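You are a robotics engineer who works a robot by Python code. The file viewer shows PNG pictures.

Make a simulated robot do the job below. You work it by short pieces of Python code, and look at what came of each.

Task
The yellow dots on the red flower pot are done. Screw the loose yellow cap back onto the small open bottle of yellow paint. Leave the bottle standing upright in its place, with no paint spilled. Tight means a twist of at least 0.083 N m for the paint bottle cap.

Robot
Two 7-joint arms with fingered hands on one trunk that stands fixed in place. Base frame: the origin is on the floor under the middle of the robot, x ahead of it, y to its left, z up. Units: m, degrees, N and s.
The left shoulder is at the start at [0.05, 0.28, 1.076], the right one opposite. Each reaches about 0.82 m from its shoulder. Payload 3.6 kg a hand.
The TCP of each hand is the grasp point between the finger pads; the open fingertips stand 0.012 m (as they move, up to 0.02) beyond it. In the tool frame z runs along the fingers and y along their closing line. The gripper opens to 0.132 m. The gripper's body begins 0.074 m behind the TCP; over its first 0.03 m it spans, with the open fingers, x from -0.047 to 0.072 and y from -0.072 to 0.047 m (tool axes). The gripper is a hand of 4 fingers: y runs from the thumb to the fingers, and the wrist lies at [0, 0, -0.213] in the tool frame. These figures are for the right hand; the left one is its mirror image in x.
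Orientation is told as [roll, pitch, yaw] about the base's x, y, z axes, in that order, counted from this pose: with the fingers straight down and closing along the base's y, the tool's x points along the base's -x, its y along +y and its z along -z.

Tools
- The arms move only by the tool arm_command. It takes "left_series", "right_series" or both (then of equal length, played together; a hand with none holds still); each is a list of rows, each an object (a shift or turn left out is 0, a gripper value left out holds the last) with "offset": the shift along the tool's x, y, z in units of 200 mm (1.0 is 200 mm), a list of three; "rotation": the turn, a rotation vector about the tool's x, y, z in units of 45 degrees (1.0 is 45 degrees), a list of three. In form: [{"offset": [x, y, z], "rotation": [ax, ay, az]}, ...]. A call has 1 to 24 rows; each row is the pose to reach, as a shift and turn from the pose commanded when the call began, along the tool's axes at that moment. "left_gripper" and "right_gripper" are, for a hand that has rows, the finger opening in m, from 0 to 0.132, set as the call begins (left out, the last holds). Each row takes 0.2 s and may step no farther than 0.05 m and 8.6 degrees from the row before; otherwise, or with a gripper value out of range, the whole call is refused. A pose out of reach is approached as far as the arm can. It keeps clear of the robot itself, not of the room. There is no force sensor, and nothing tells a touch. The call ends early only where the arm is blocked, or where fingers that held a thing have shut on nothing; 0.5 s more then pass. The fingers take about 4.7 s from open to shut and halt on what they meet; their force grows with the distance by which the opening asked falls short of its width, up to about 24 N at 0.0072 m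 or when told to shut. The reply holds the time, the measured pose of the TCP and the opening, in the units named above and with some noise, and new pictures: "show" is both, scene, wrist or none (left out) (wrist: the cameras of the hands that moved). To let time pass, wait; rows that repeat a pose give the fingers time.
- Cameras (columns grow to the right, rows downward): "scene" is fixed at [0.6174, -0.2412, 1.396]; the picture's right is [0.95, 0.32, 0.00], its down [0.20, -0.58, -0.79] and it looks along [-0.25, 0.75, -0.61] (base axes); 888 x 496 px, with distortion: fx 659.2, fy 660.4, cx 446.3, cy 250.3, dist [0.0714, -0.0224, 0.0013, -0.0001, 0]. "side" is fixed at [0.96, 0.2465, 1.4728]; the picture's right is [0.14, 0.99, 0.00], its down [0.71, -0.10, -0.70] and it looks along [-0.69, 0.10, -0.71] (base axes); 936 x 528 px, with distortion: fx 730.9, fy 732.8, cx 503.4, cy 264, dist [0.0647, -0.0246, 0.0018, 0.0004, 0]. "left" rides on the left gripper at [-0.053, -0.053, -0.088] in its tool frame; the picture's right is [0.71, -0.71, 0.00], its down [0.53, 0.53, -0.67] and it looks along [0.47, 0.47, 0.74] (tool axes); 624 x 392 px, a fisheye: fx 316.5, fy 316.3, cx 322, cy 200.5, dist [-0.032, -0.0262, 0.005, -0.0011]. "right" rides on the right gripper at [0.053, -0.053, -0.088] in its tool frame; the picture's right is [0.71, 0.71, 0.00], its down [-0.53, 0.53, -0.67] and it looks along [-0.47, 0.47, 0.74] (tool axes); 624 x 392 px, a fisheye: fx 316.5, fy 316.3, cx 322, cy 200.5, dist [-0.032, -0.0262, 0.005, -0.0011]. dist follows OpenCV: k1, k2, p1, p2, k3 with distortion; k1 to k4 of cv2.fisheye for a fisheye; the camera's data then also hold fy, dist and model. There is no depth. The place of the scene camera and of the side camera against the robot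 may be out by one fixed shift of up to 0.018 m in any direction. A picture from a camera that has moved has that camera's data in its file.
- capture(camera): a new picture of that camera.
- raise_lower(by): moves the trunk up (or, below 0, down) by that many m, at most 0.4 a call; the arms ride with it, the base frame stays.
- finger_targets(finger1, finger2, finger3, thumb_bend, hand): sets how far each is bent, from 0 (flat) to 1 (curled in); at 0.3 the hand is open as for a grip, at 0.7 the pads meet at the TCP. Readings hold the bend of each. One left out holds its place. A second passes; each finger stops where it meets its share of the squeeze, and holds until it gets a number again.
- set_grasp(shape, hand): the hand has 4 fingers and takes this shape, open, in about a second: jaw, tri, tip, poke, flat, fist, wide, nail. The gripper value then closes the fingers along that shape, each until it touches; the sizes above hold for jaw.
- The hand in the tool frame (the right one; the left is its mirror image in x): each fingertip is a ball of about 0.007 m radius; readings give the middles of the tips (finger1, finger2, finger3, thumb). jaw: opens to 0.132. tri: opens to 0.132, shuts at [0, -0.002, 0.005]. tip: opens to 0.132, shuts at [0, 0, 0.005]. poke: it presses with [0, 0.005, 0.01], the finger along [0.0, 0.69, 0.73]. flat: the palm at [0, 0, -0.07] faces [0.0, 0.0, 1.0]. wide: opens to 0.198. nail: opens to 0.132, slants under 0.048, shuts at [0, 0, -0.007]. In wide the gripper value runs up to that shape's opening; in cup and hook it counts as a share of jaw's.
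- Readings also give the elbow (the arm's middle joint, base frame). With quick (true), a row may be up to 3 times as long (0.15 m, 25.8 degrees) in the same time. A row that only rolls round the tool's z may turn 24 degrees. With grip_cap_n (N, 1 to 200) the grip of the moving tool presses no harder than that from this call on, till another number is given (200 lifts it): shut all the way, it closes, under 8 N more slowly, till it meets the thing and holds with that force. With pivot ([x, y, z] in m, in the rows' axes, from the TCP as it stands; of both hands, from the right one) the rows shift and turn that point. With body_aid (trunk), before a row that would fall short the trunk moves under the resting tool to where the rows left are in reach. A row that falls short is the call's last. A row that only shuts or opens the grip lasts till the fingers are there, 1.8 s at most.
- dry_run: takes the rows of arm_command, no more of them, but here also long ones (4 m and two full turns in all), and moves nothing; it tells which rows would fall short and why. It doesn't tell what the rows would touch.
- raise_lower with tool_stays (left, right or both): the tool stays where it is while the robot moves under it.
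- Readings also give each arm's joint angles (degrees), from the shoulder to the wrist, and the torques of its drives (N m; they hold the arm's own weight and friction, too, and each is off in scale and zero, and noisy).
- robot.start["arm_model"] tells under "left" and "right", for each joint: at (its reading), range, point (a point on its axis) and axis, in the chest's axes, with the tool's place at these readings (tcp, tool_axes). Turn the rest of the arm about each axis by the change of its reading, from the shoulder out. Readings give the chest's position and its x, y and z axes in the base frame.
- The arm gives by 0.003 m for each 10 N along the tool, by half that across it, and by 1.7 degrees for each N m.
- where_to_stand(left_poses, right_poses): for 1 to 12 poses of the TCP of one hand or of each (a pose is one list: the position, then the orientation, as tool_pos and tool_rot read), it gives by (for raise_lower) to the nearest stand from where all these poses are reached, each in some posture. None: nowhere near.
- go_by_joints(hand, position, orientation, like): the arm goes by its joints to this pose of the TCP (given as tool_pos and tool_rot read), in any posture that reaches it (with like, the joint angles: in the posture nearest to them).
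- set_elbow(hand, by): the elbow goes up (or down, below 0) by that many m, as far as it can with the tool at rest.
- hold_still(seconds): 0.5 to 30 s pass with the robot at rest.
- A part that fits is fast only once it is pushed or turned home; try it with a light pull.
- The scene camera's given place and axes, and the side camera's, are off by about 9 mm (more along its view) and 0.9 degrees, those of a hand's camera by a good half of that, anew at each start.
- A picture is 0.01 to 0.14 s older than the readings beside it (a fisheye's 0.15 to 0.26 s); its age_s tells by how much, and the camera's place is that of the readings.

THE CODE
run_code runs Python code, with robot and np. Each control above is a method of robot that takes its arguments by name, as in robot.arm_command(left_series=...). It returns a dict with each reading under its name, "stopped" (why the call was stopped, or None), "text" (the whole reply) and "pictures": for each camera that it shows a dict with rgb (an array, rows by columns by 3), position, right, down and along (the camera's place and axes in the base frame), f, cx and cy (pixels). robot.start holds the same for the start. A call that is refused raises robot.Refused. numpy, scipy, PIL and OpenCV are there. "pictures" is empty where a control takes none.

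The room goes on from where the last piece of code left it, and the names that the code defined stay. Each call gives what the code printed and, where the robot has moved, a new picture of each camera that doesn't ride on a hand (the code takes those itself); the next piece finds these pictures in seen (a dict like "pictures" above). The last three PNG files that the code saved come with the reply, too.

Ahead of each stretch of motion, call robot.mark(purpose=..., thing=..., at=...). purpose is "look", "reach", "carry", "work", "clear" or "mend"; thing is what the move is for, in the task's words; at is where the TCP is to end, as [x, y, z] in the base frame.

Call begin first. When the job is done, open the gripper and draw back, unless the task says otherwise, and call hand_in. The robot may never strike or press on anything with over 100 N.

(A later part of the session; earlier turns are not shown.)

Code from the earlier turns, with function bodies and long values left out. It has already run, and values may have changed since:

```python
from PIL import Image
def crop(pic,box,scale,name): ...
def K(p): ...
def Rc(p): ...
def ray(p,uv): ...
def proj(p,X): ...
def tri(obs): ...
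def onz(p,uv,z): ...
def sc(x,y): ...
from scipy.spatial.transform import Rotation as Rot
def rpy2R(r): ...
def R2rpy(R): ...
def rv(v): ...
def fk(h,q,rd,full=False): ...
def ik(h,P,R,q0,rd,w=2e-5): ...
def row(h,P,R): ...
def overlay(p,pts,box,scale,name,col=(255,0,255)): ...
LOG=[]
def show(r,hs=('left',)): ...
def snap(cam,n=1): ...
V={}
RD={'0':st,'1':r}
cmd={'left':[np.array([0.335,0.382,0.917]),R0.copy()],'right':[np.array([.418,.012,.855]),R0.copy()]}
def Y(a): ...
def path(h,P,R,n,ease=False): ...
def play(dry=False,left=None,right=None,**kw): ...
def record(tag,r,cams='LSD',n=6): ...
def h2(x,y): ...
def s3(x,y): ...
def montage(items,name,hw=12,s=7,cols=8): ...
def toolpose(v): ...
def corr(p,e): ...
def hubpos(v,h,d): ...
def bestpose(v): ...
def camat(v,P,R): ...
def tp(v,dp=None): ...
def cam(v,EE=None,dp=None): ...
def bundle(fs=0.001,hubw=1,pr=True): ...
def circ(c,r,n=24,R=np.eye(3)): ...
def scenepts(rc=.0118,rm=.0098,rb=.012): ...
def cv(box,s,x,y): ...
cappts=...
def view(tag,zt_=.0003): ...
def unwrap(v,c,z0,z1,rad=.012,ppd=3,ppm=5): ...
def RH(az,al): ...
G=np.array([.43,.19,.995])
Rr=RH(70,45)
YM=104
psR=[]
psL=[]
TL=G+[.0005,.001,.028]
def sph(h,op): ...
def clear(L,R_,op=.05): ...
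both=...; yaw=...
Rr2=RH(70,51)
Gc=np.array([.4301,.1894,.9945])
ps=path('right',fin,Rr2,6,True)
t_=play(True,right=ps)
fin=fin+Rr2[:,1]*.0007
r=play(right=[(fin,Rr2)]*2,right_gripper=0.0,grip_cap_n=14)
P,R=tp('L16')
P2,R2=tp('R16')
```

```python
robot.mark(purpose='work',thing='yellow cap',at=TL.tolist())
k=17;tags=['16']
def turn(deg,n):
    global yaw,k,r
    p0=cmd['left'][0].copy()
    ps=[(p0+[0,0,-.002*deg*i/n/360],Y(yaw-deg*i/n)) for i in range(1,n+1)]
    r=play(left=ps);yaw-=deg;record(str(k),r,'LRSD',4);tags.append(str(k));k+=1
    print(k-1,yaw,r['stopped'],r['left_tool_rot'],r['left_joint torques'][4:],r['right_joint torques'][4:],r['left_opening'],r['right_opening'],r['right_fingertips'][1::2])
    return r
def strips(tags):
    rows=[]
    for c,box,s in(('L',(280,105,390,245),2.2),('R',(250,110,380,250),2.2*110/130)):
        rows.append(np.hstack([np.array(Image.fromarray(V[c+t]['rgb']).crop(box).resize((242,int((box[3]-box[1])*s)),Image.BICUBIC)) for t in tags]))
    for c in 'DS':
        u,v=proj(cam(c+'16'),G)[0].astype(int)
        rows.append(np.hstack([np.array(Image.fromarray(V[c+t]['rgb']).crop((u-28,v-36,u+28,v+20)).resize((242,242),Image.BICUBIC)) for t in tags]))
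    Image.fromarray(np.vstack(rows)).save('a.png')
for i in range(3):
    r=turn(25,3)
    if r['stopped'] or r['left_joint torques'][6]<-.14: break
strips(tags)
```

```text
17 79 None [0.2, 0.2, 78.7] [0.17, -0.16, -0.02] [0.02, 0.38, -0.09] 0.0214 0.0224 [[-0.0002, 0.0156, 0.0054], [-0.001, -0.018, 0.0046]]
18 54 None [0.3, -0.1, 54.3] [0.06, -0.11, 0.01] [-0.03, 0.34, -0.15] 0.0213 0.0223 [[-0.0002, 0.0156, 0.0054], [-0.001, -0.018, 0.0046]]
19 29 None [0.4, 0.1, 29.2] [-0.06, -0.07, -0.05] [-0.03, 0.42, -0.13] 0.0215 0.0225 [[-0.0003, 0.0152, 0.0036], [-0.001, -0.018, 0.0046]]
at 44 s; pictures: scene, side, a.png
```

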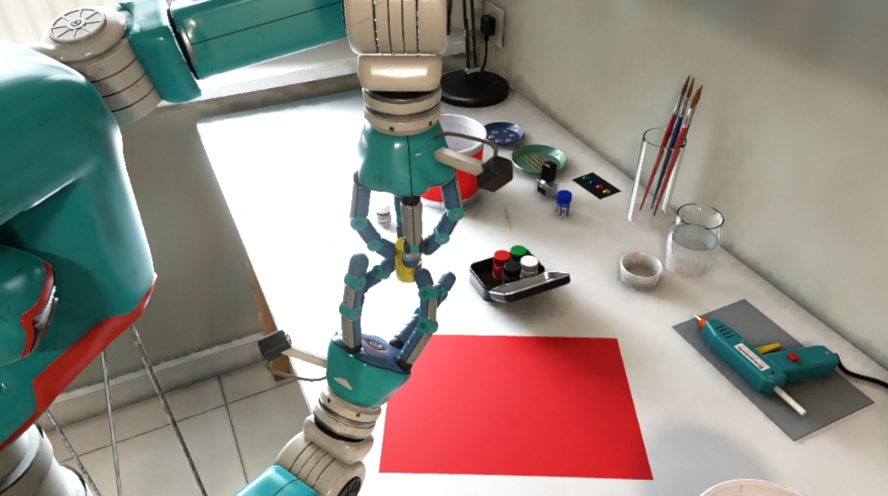

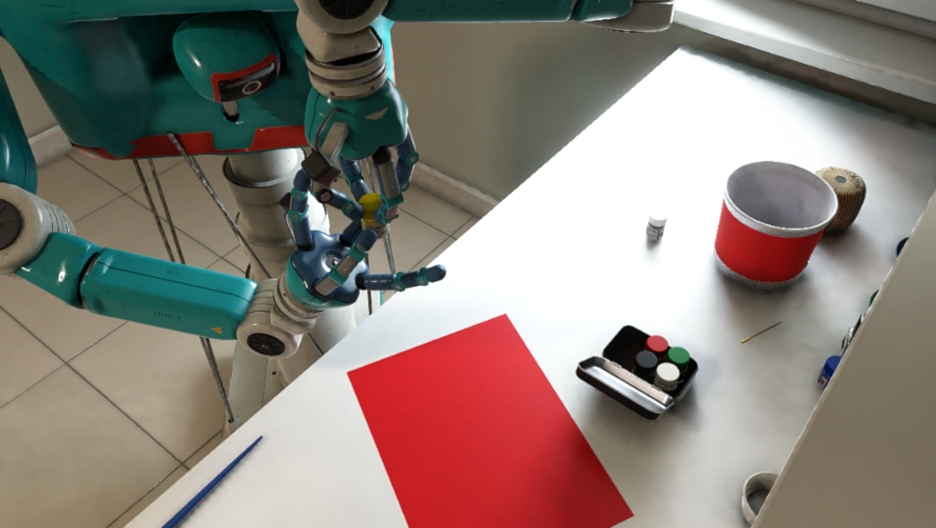

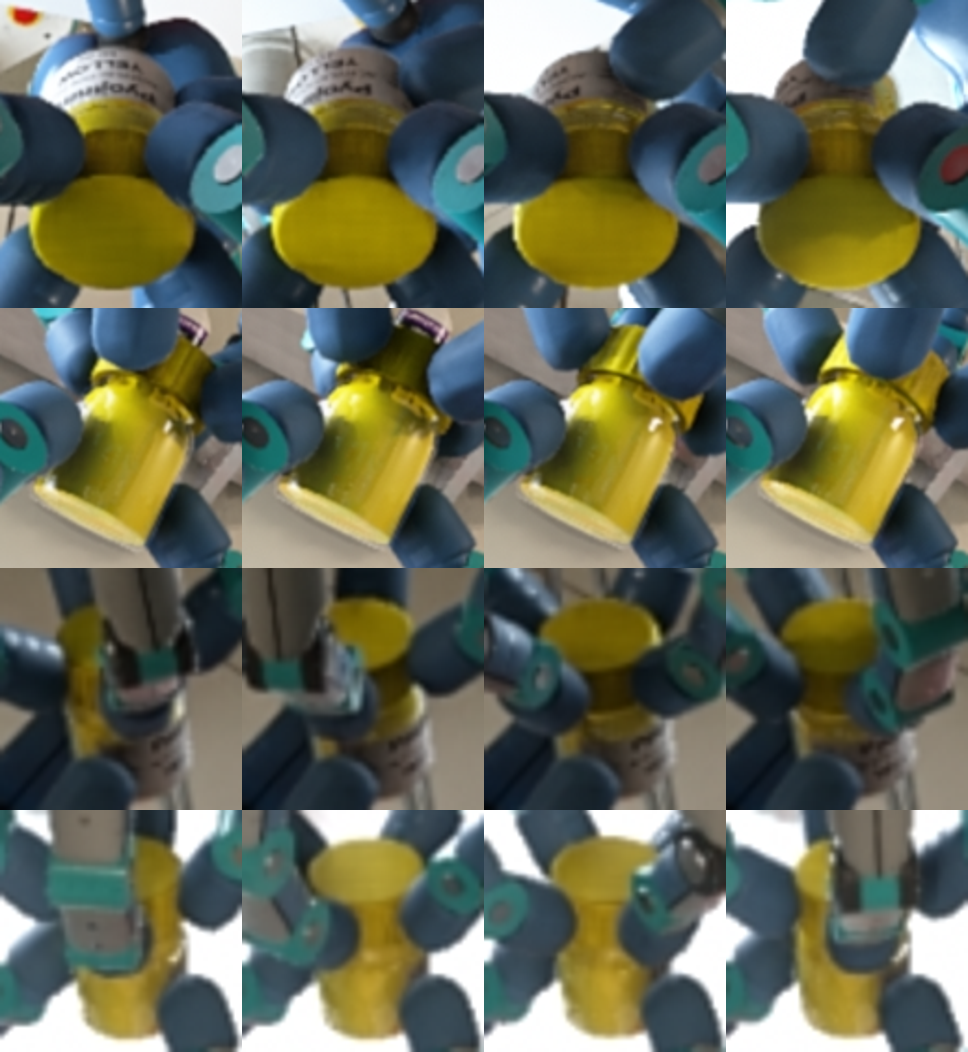

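```python
def spare(t):
    P,R=tp('L'+t);P2,R2=tp('R'+t);f=R2@np.array(RD[t]['right_fingertips'][0])+P2;d=R.T@(f-P)
    rr=np.hypot(*d[:2]);print(t,RD[t]['right_bend'],RD[t]['right_fingertips'][0],'r %.4f z %.4f'%(rr,d[2]),'gap %.4f'%(np.hypot(rr-.0445,d[2]+.034)-.016));return np.hypot(rr-.0445,d[2]+.034)-.016
for t in tags:spare(t)
both('19')
```

```text
16 [0.17, 0.64, 0.18, 0.63] [0.0855, 0.0011, -0.0007] r 0.0711 z -0.0217 gap 0.0133
17 [0.27, 0.64, 0.23, 0.63] [0.0757, 0.0001, 0.0037] r 0.0605 z -0.0191 gap 0.0058
18 [0.28, 0.64, 0.25, 0.63] [0.0753, -0.0006, 0.0035] r 0.0603 z -0.0188 gap 0.0059
19 [0.28, 0.66, 0.26, 0.63] [0.0753, -0.0006, 0.0035] r 0.0601 z -0.0192 gap 0.0055
at 44 s; pictures: a.png, b.png, c.png
```

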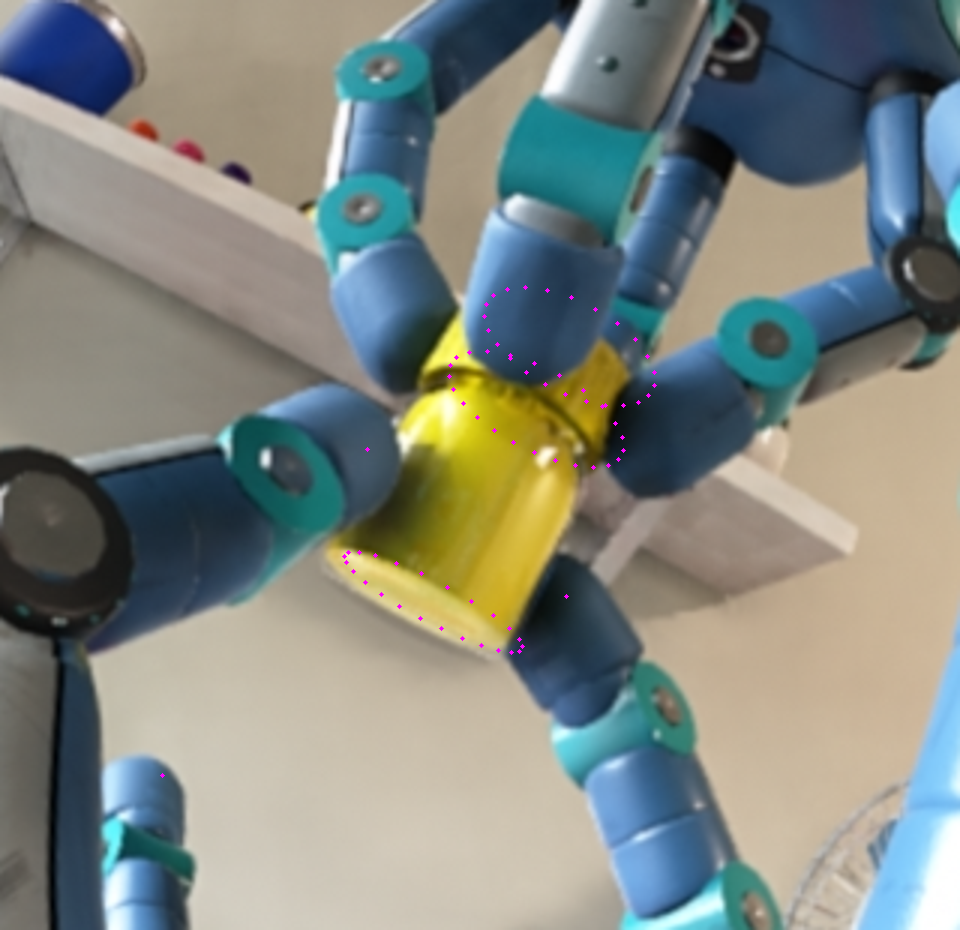

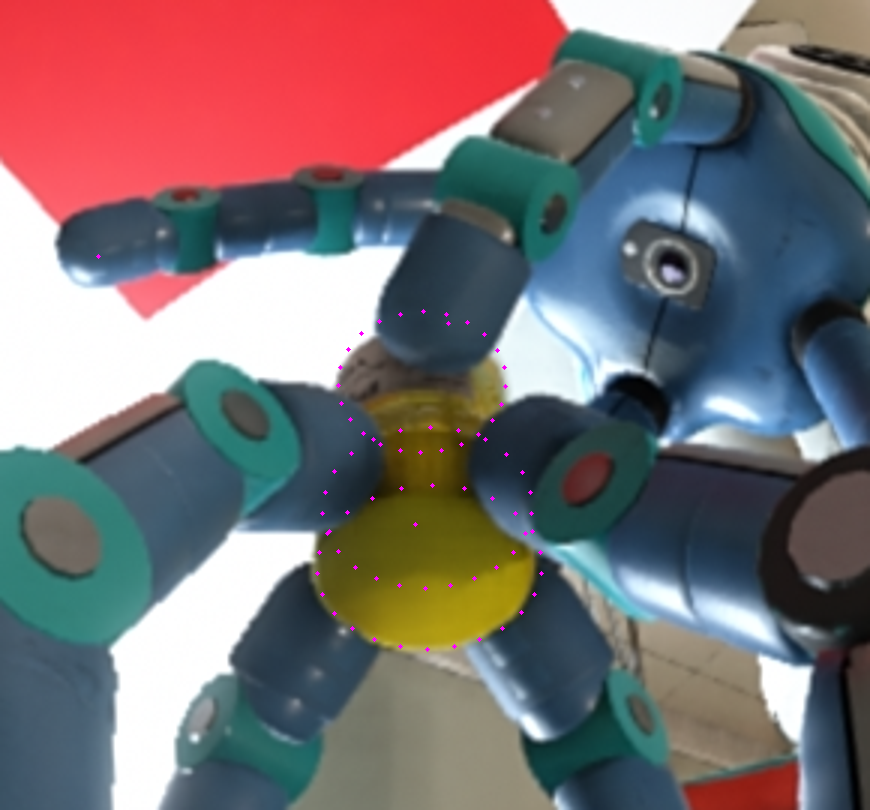

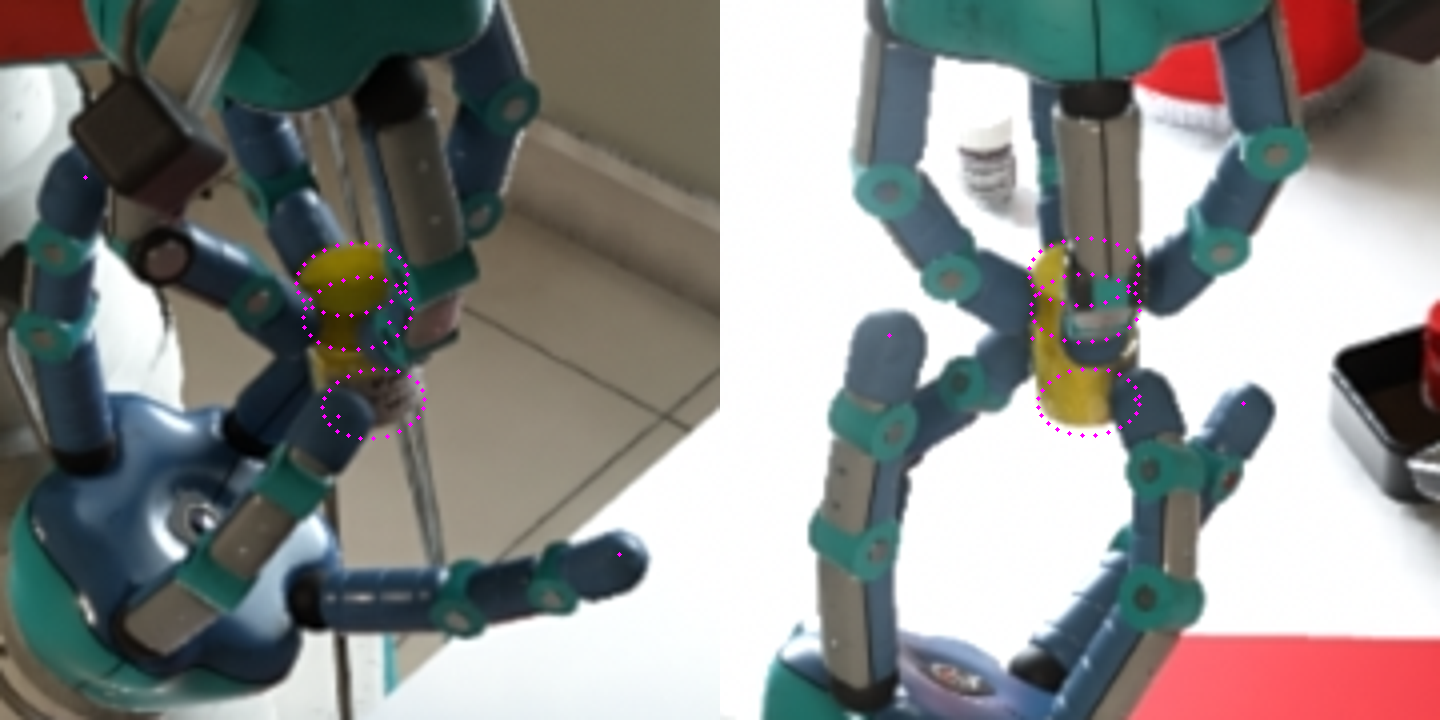

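```python
for i in range(4):
    r=turn(25,3)
    if spare(tags[-1])<.003 or r['stopped'] or r['left_joint torques'][6]<-.13: break
strips(tags[-5:])
```

```text
20 4 None [0.1, 0.1, 4.2] [0.05, 0.14, -0.19] [0.04, 0.52, -0.03] 0.0205 0.0212 [[0.0003, 0.0141, 0.0037], [-0.001, -0.018, 0.0046]]
20 [0.28, 0.66, 0.28, 0.63] [0.0753, -0.0006, 0.0035] r 0.0592 z -0.0185 gap 0.0054
at 45 s; pictures: scene, side, a.png
```

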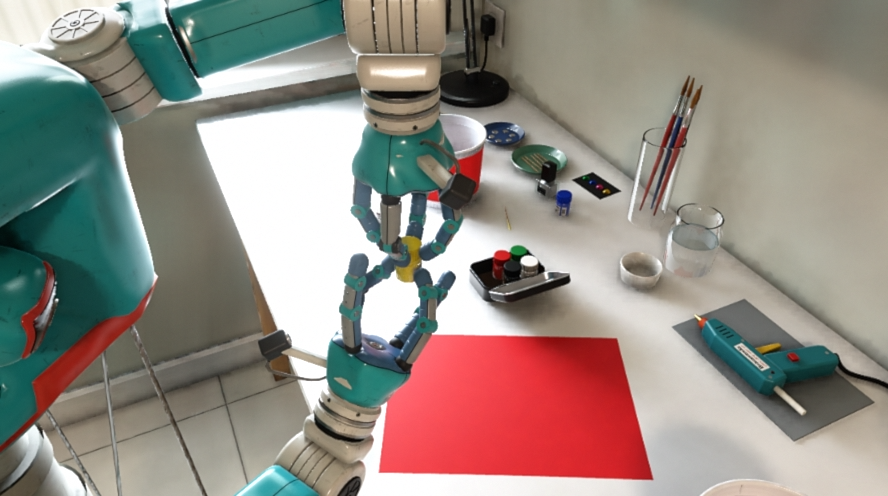

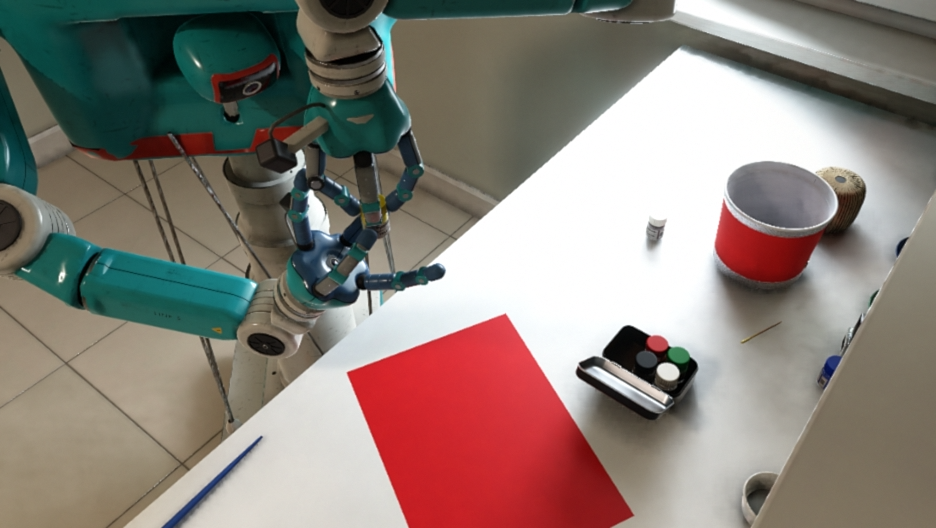

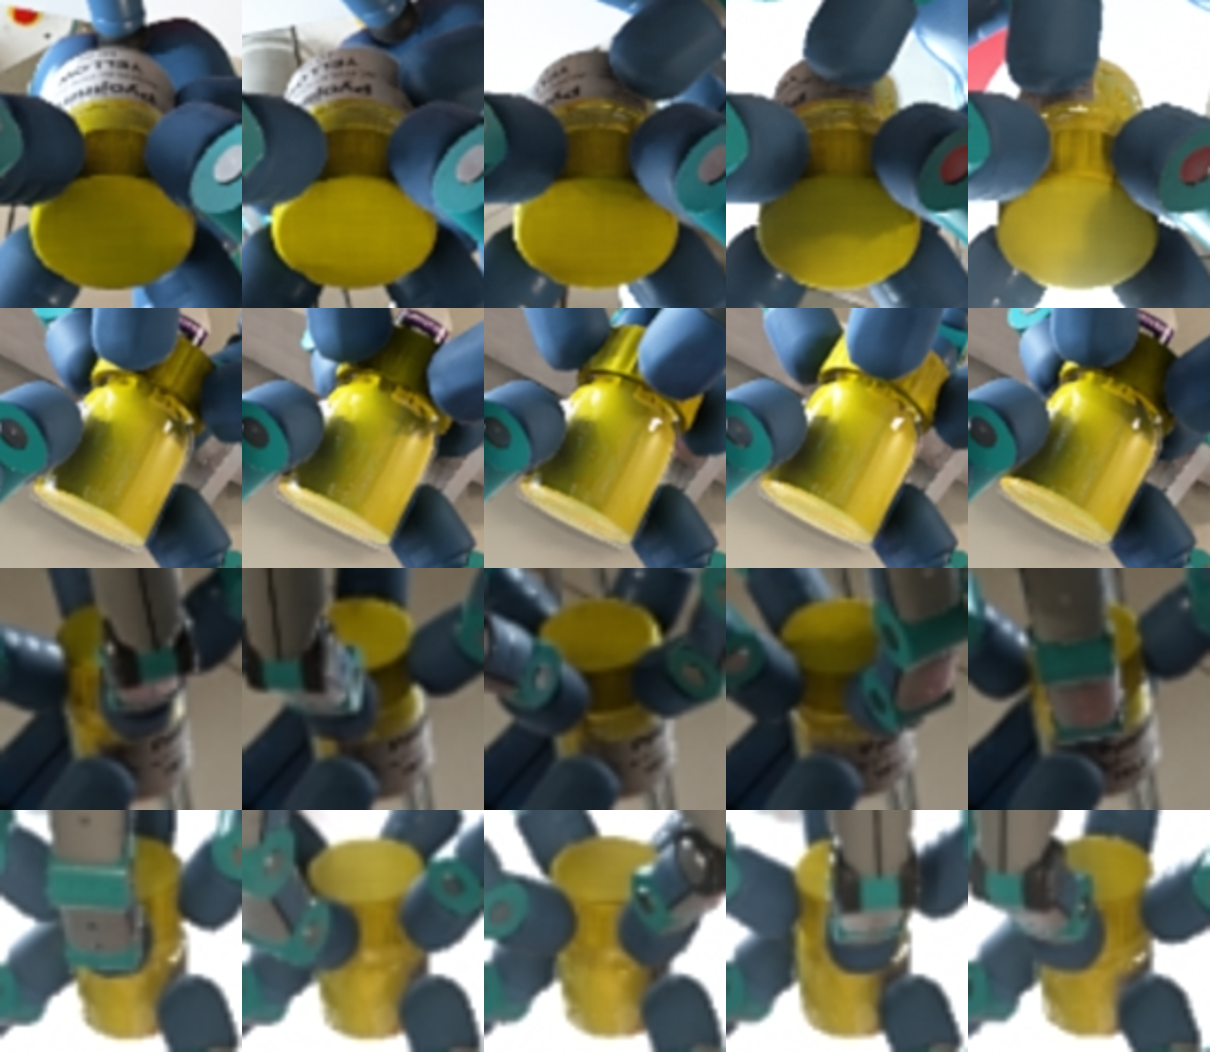

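```python
base=[RD[t]['left_joint torques'][6] for t in('0','1','2','3','4','5','6','7','12','13','14','15','16')];bR=[RD[t]['right_joint torques'][6] for t in('14','15','16','17','18')]
print('free',np.mean(base),np.std(base),np.mean(bR))
for i in range(3):
    r=robot.hold_still(seconds=0.5);LOG.append(r);print(r['left_joint torques'][4:],r['right_joint torques'][4:],r['left_opening'],r['right_opening'])
record('21',r,'LRSD');spare('21');both('21')
def ctr(t): P,R=tp('L'+t);return P+R[:,2]*.028
Image.fromarray(np.vstack([unwrap(c+t,ctr('16'),ctr('16')[2]-.011,ctr('16')[2]+.015) for c,t in(('L','16'),('D','16'),('D','18'),('D','19'),('D','20'),('D','21'),('L','19'),('L','21'))])).save('c.png')
```

```text
free -0.025384615384615387 0.018235799370968767 -0.15
[-0.03, 0.07, -0.13] [0.05, 0.48, 0.03] 0.0208 0.0212
[-0.01, 0.06, -0.14] [0.1, 0.49, 0.01] 0.0209 0.0212
[0.02, 0.06, -0.16] [0.1, 0.49, 0.0] 0.0209 0.0211
21 [0.28, 0.66, 0.28, 0.63] [0.0753, -0.0006, 0.0035] r 0.0592 z -0.0184 gap 0.0055
at 47 s; pictures: scene, side, a.png, b.png, c.png
```

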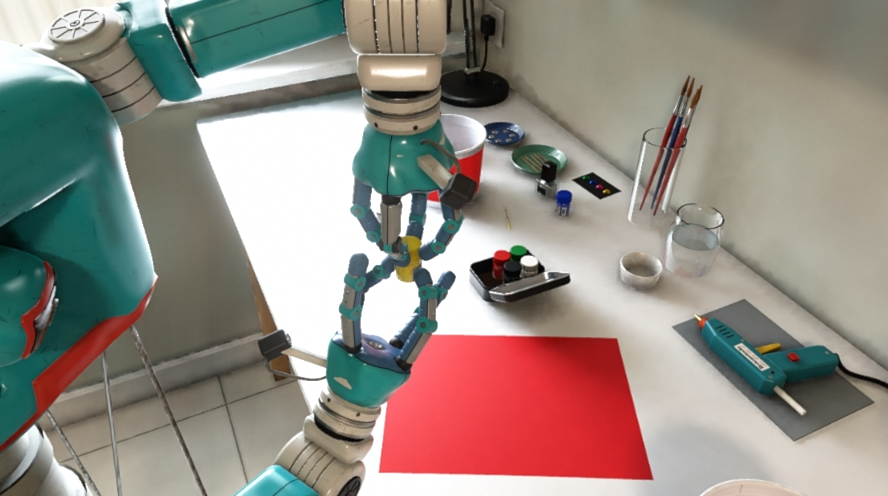

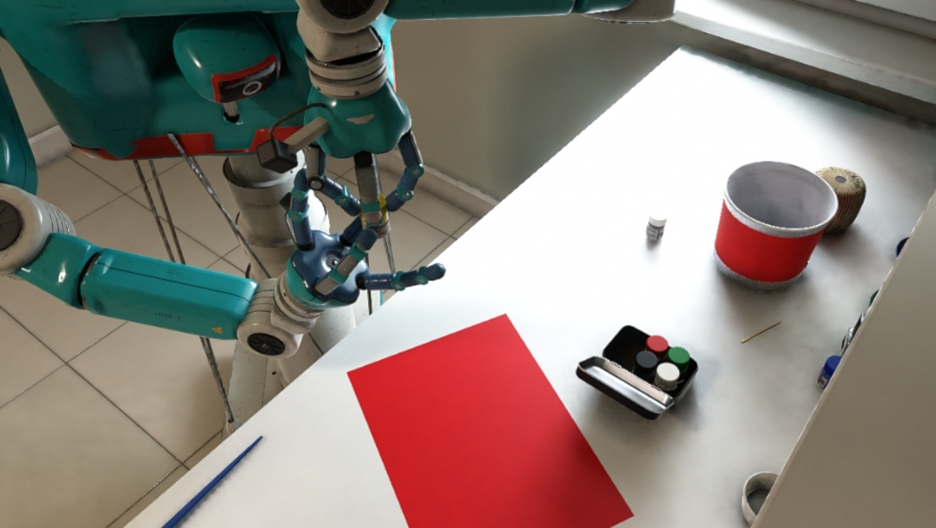

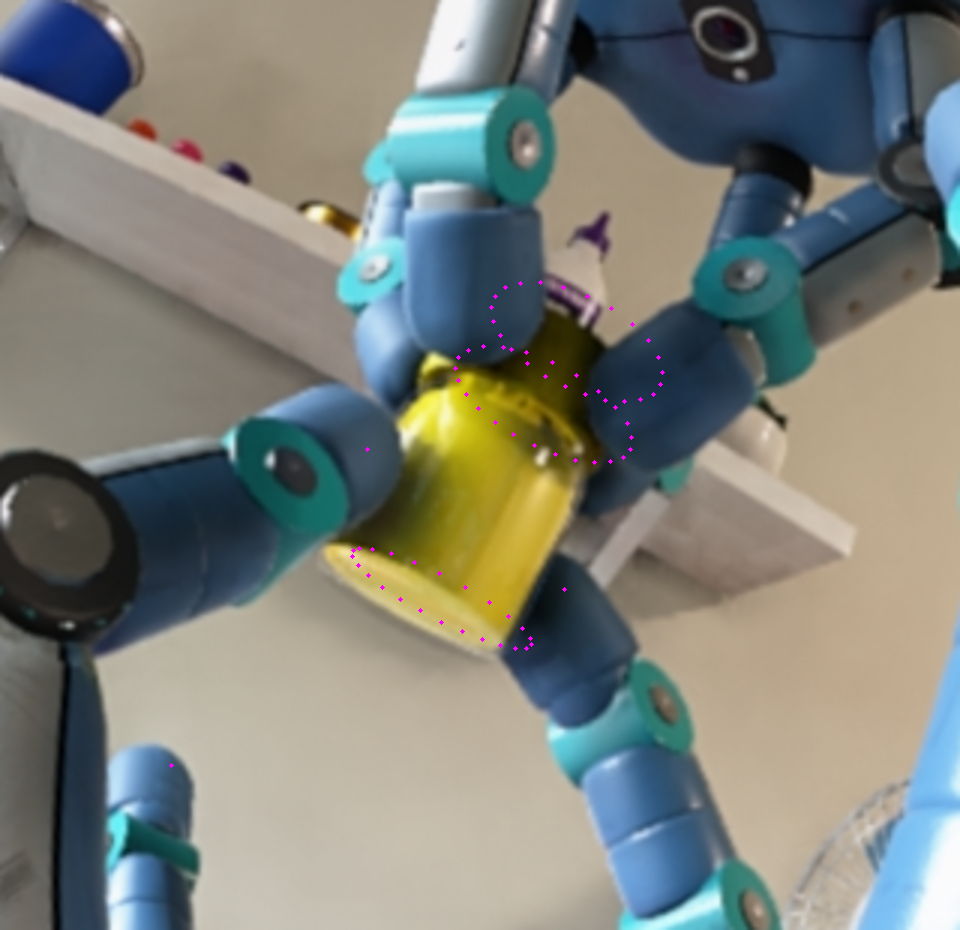

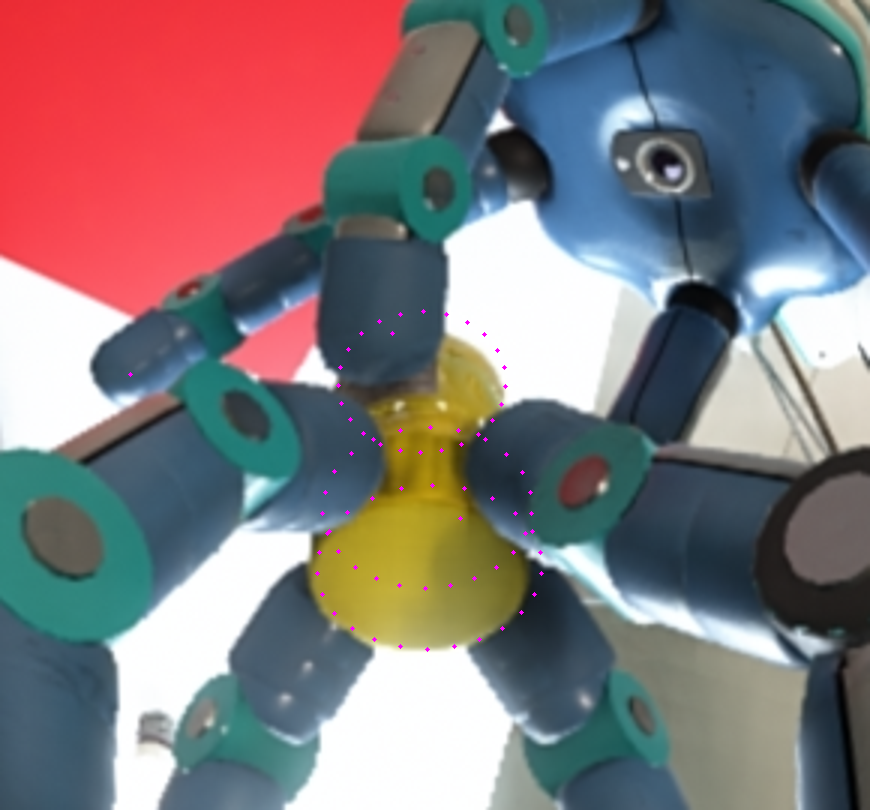

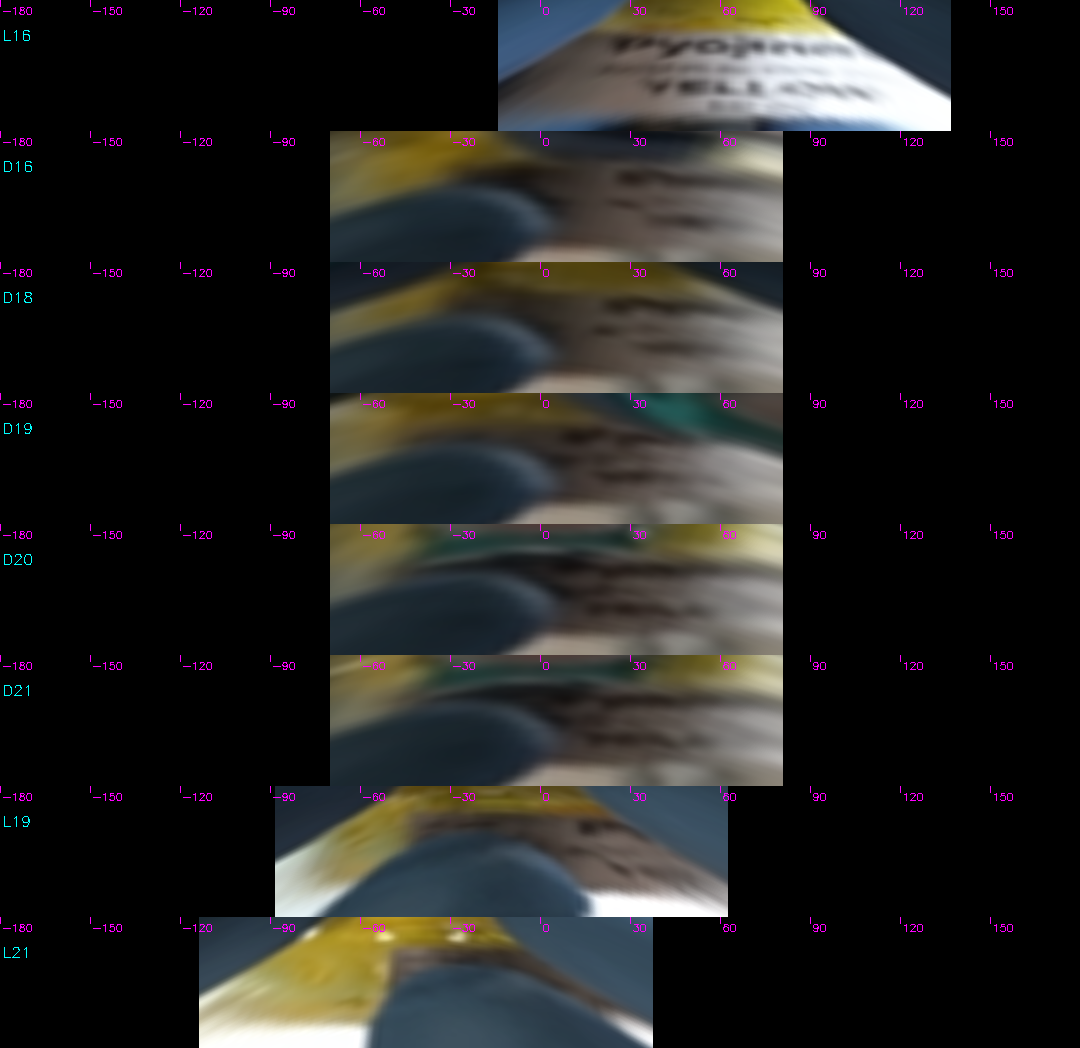

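```python
k=22;tags.append('21')
r=turn(14,3);spare('22')
r=robot.hold_still(seconds=0.5);LOG.append(r);print(r['left_joint torques'][4:],r['right_joint torques'][4:],r['left_opening'],r['right_opening'])
both('22')
Image.fromarray(np.vstack([unwrap(c+t,ctr('16'),ctr('16')[2]-.011,ctr('16')[2]+.015) for c,t in(('D','19'),('D','21'),('D','22'),('L','21'),('L','22'),('R','21'),('R','22'))])).save('c.png')
```

```text
22 -10 None [0.0, 0.3, -9.6] [0.03, 0.0, -0.12] [0.04, 0.5, 0.02] 0.0214 0.0211 [[0.0003, 0.0141, 0.0037], [-0.001, -0.018, 0.0046]]
22 [0.28, 0.66, 0.28, 0.63] [0.0753, -0.0006, 0.0035] r 0.0594 z -0.0189 gap 0.0052
[0.06, 0.01, -0.17] [0.12, 0.48, 0.0] 0.0213 0.0216
at 48 s; pictures: scene, side, a.png, b.png, c.png
```

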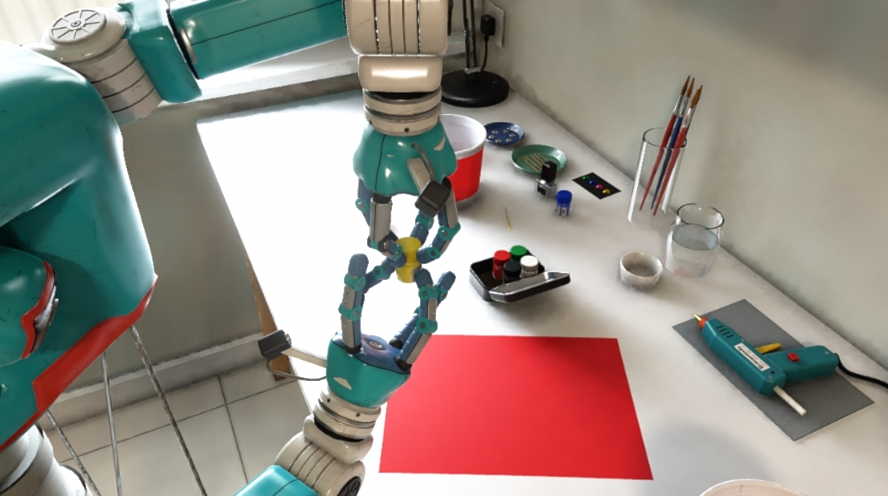

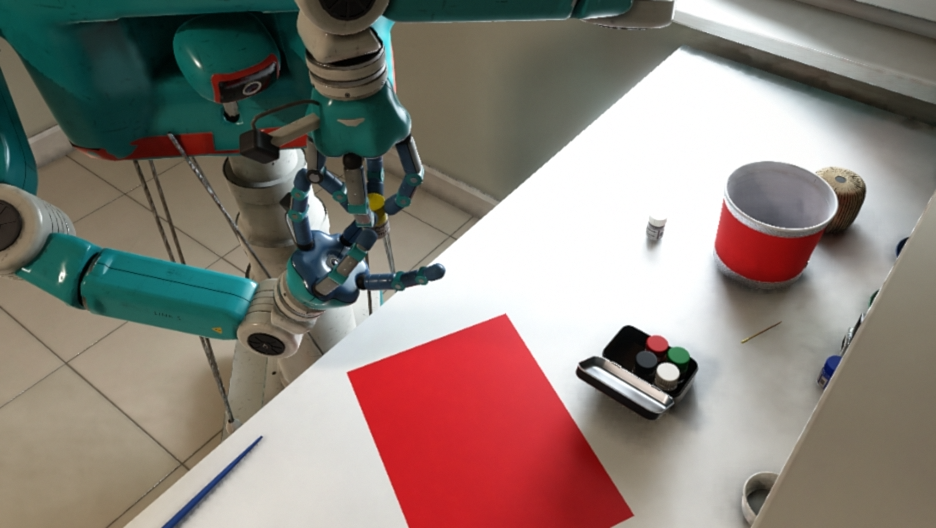

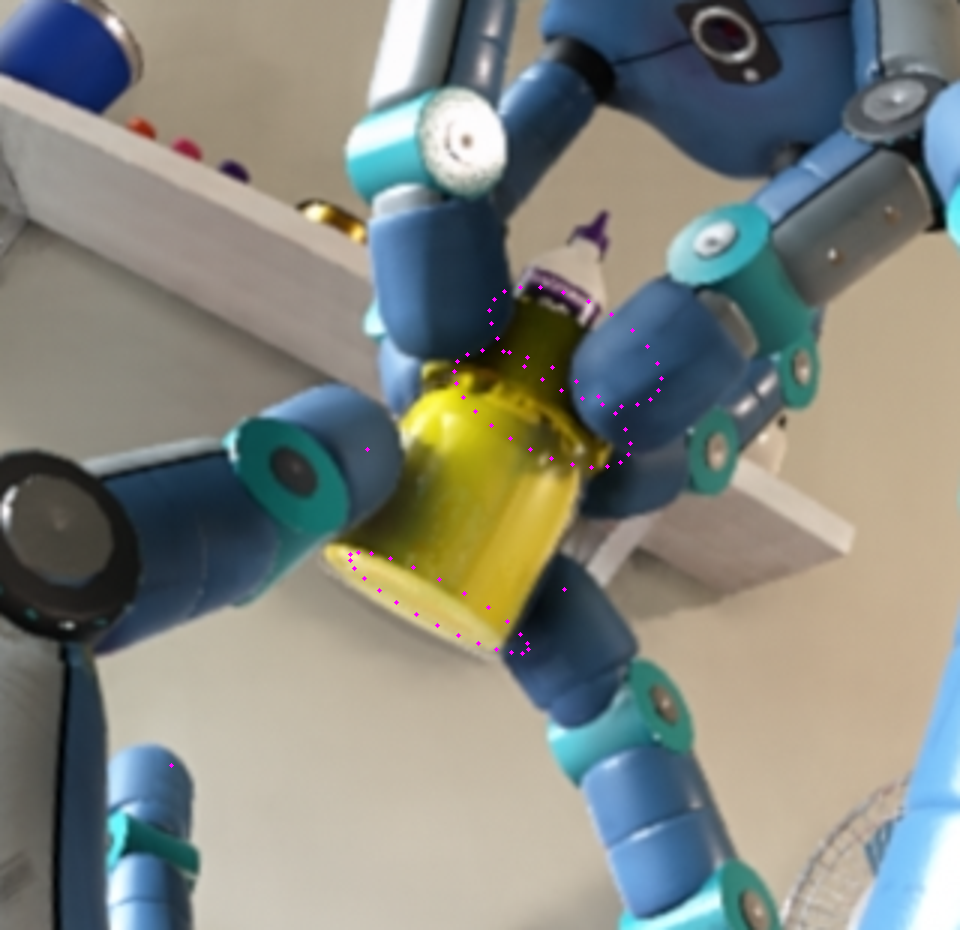

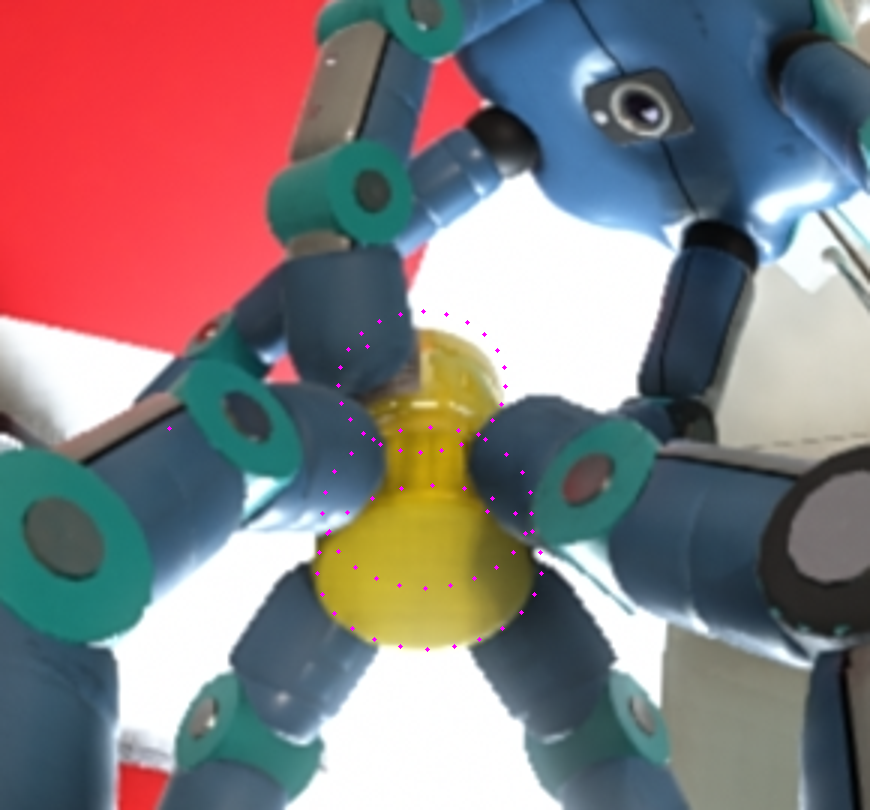

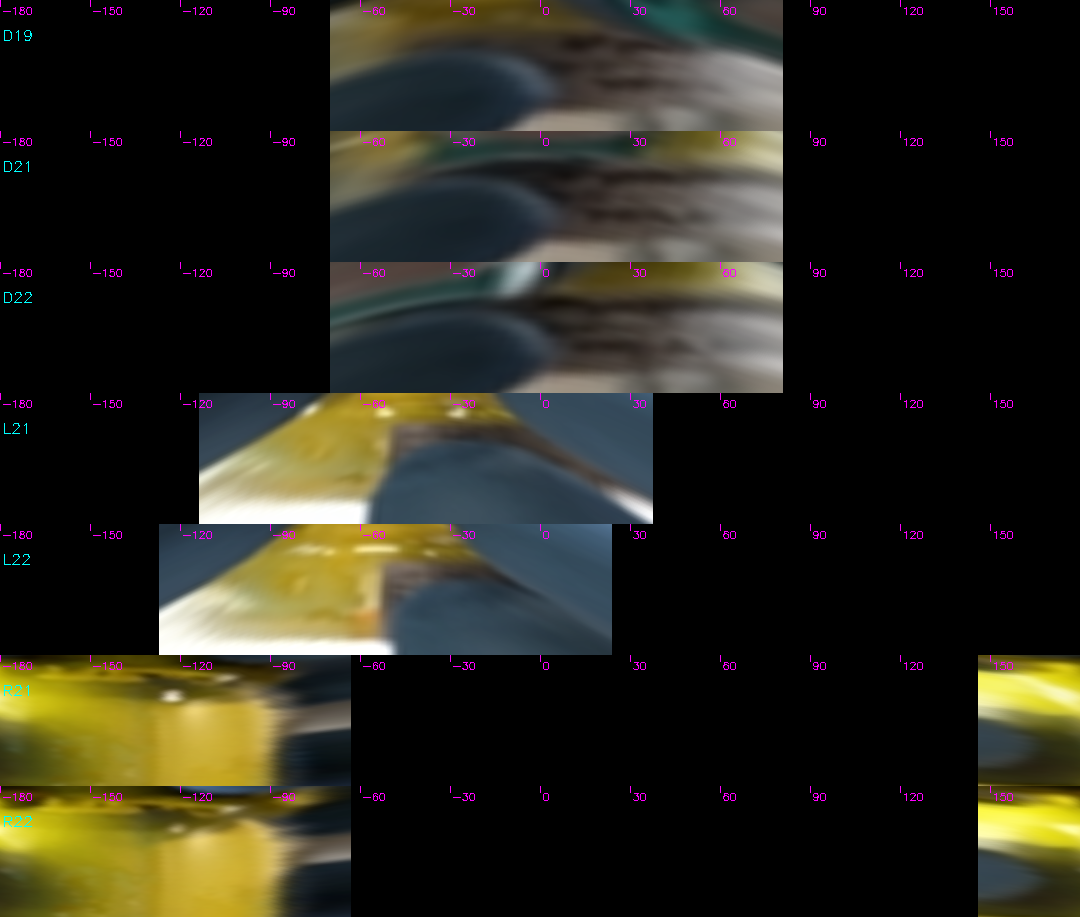

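```python
p0=cmd['left'][0].copy()
psl=[(p0,Y(yaw-a)) for a in(1,3,7,11,15)]
r=play(left=psl,right=[tuple(cmd['right'])]*5,left_gripper=0.0,right_gripper=0.0,grip_cap_n=19);yaw-=15
print(r['stopped'],r['left_joint torques'][4:],r['right_joint torques'][4:],r['left_opening'],r['right_opening'])
r=robot.hold_still(seconds=0.5);LOG.append(r);show(r,('left','right'))
record('23',r,'LRSD');spare('23');both('23')
Image.fromarray(np.vstack([unwrap(c+t,ctr('16'),ctr('16')[2]-.011,ctr('16')[2]+.015) for c,t in(('D','21'),('D','22'),('D','23'),('L','21'),('L','22'),('L','23'))])).save('c.png')
```

```text
None [0.77, -0.25, -0.17] [0.25, -0.04, -0.06] 0.0213 0.0217
t 50.3 stopped None
  left tool_pos [0.43, 0.1908, 1.0214]
  left tool_rot [0.5, 0.2, -24.5]
  left opening 0.0211
  left bend [0.65, 0.65, 0.65, 0.64]
  left fingertips [[-0.016, -0.0002, 0.0047], [-0.0003, 0.0163, 0.0042], [0.0166, 0.0006, 0.0048], [-0.0003, -0.0153, 0.005]]
  left joint angles [95.1, 58.8, -63.0, 105.8, -73.9, 101.0, -44.6]
  left joint torques [9.19, 1.72, 4.81, -0.38, 0.72, -0.27, -0.19]
  left elbow [0.3062, 0.443, 1.1771]
  right tool_pos [0.4299, 0.1841, 0.9886]
  right tool_rot [-179.9, 39.1, 69.8]
  right opening 0.0217
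  right bend [0.28, 0.66, 0.28, 0.63]
  right fingertips [[0.0753, -0.0006, 0.0035], [-0.0003, 0.0157, 0.0042], [-0.0754, -0.0001, 0.0047], [0.0005, -0.0159, 0.0043]]
  right joint angles [60.5, -0.4, -78.0, 62.9, 60.8, 64.3, 82.9]
  right joint torques [11.03, -0.17, 5.5, 1.3, 0.3, -0.04, -0.01]
  right elbow [0.2948, -0.2027, 0.9088]
23 [0.28, 0.66, 0.28, 0.63] [0.0753, -0.0006, 0.0035] r 0.0619 z -0.0198 gap 0.0065
at 50 s; pictures: scene, side, a.png, b.png, c.png
```

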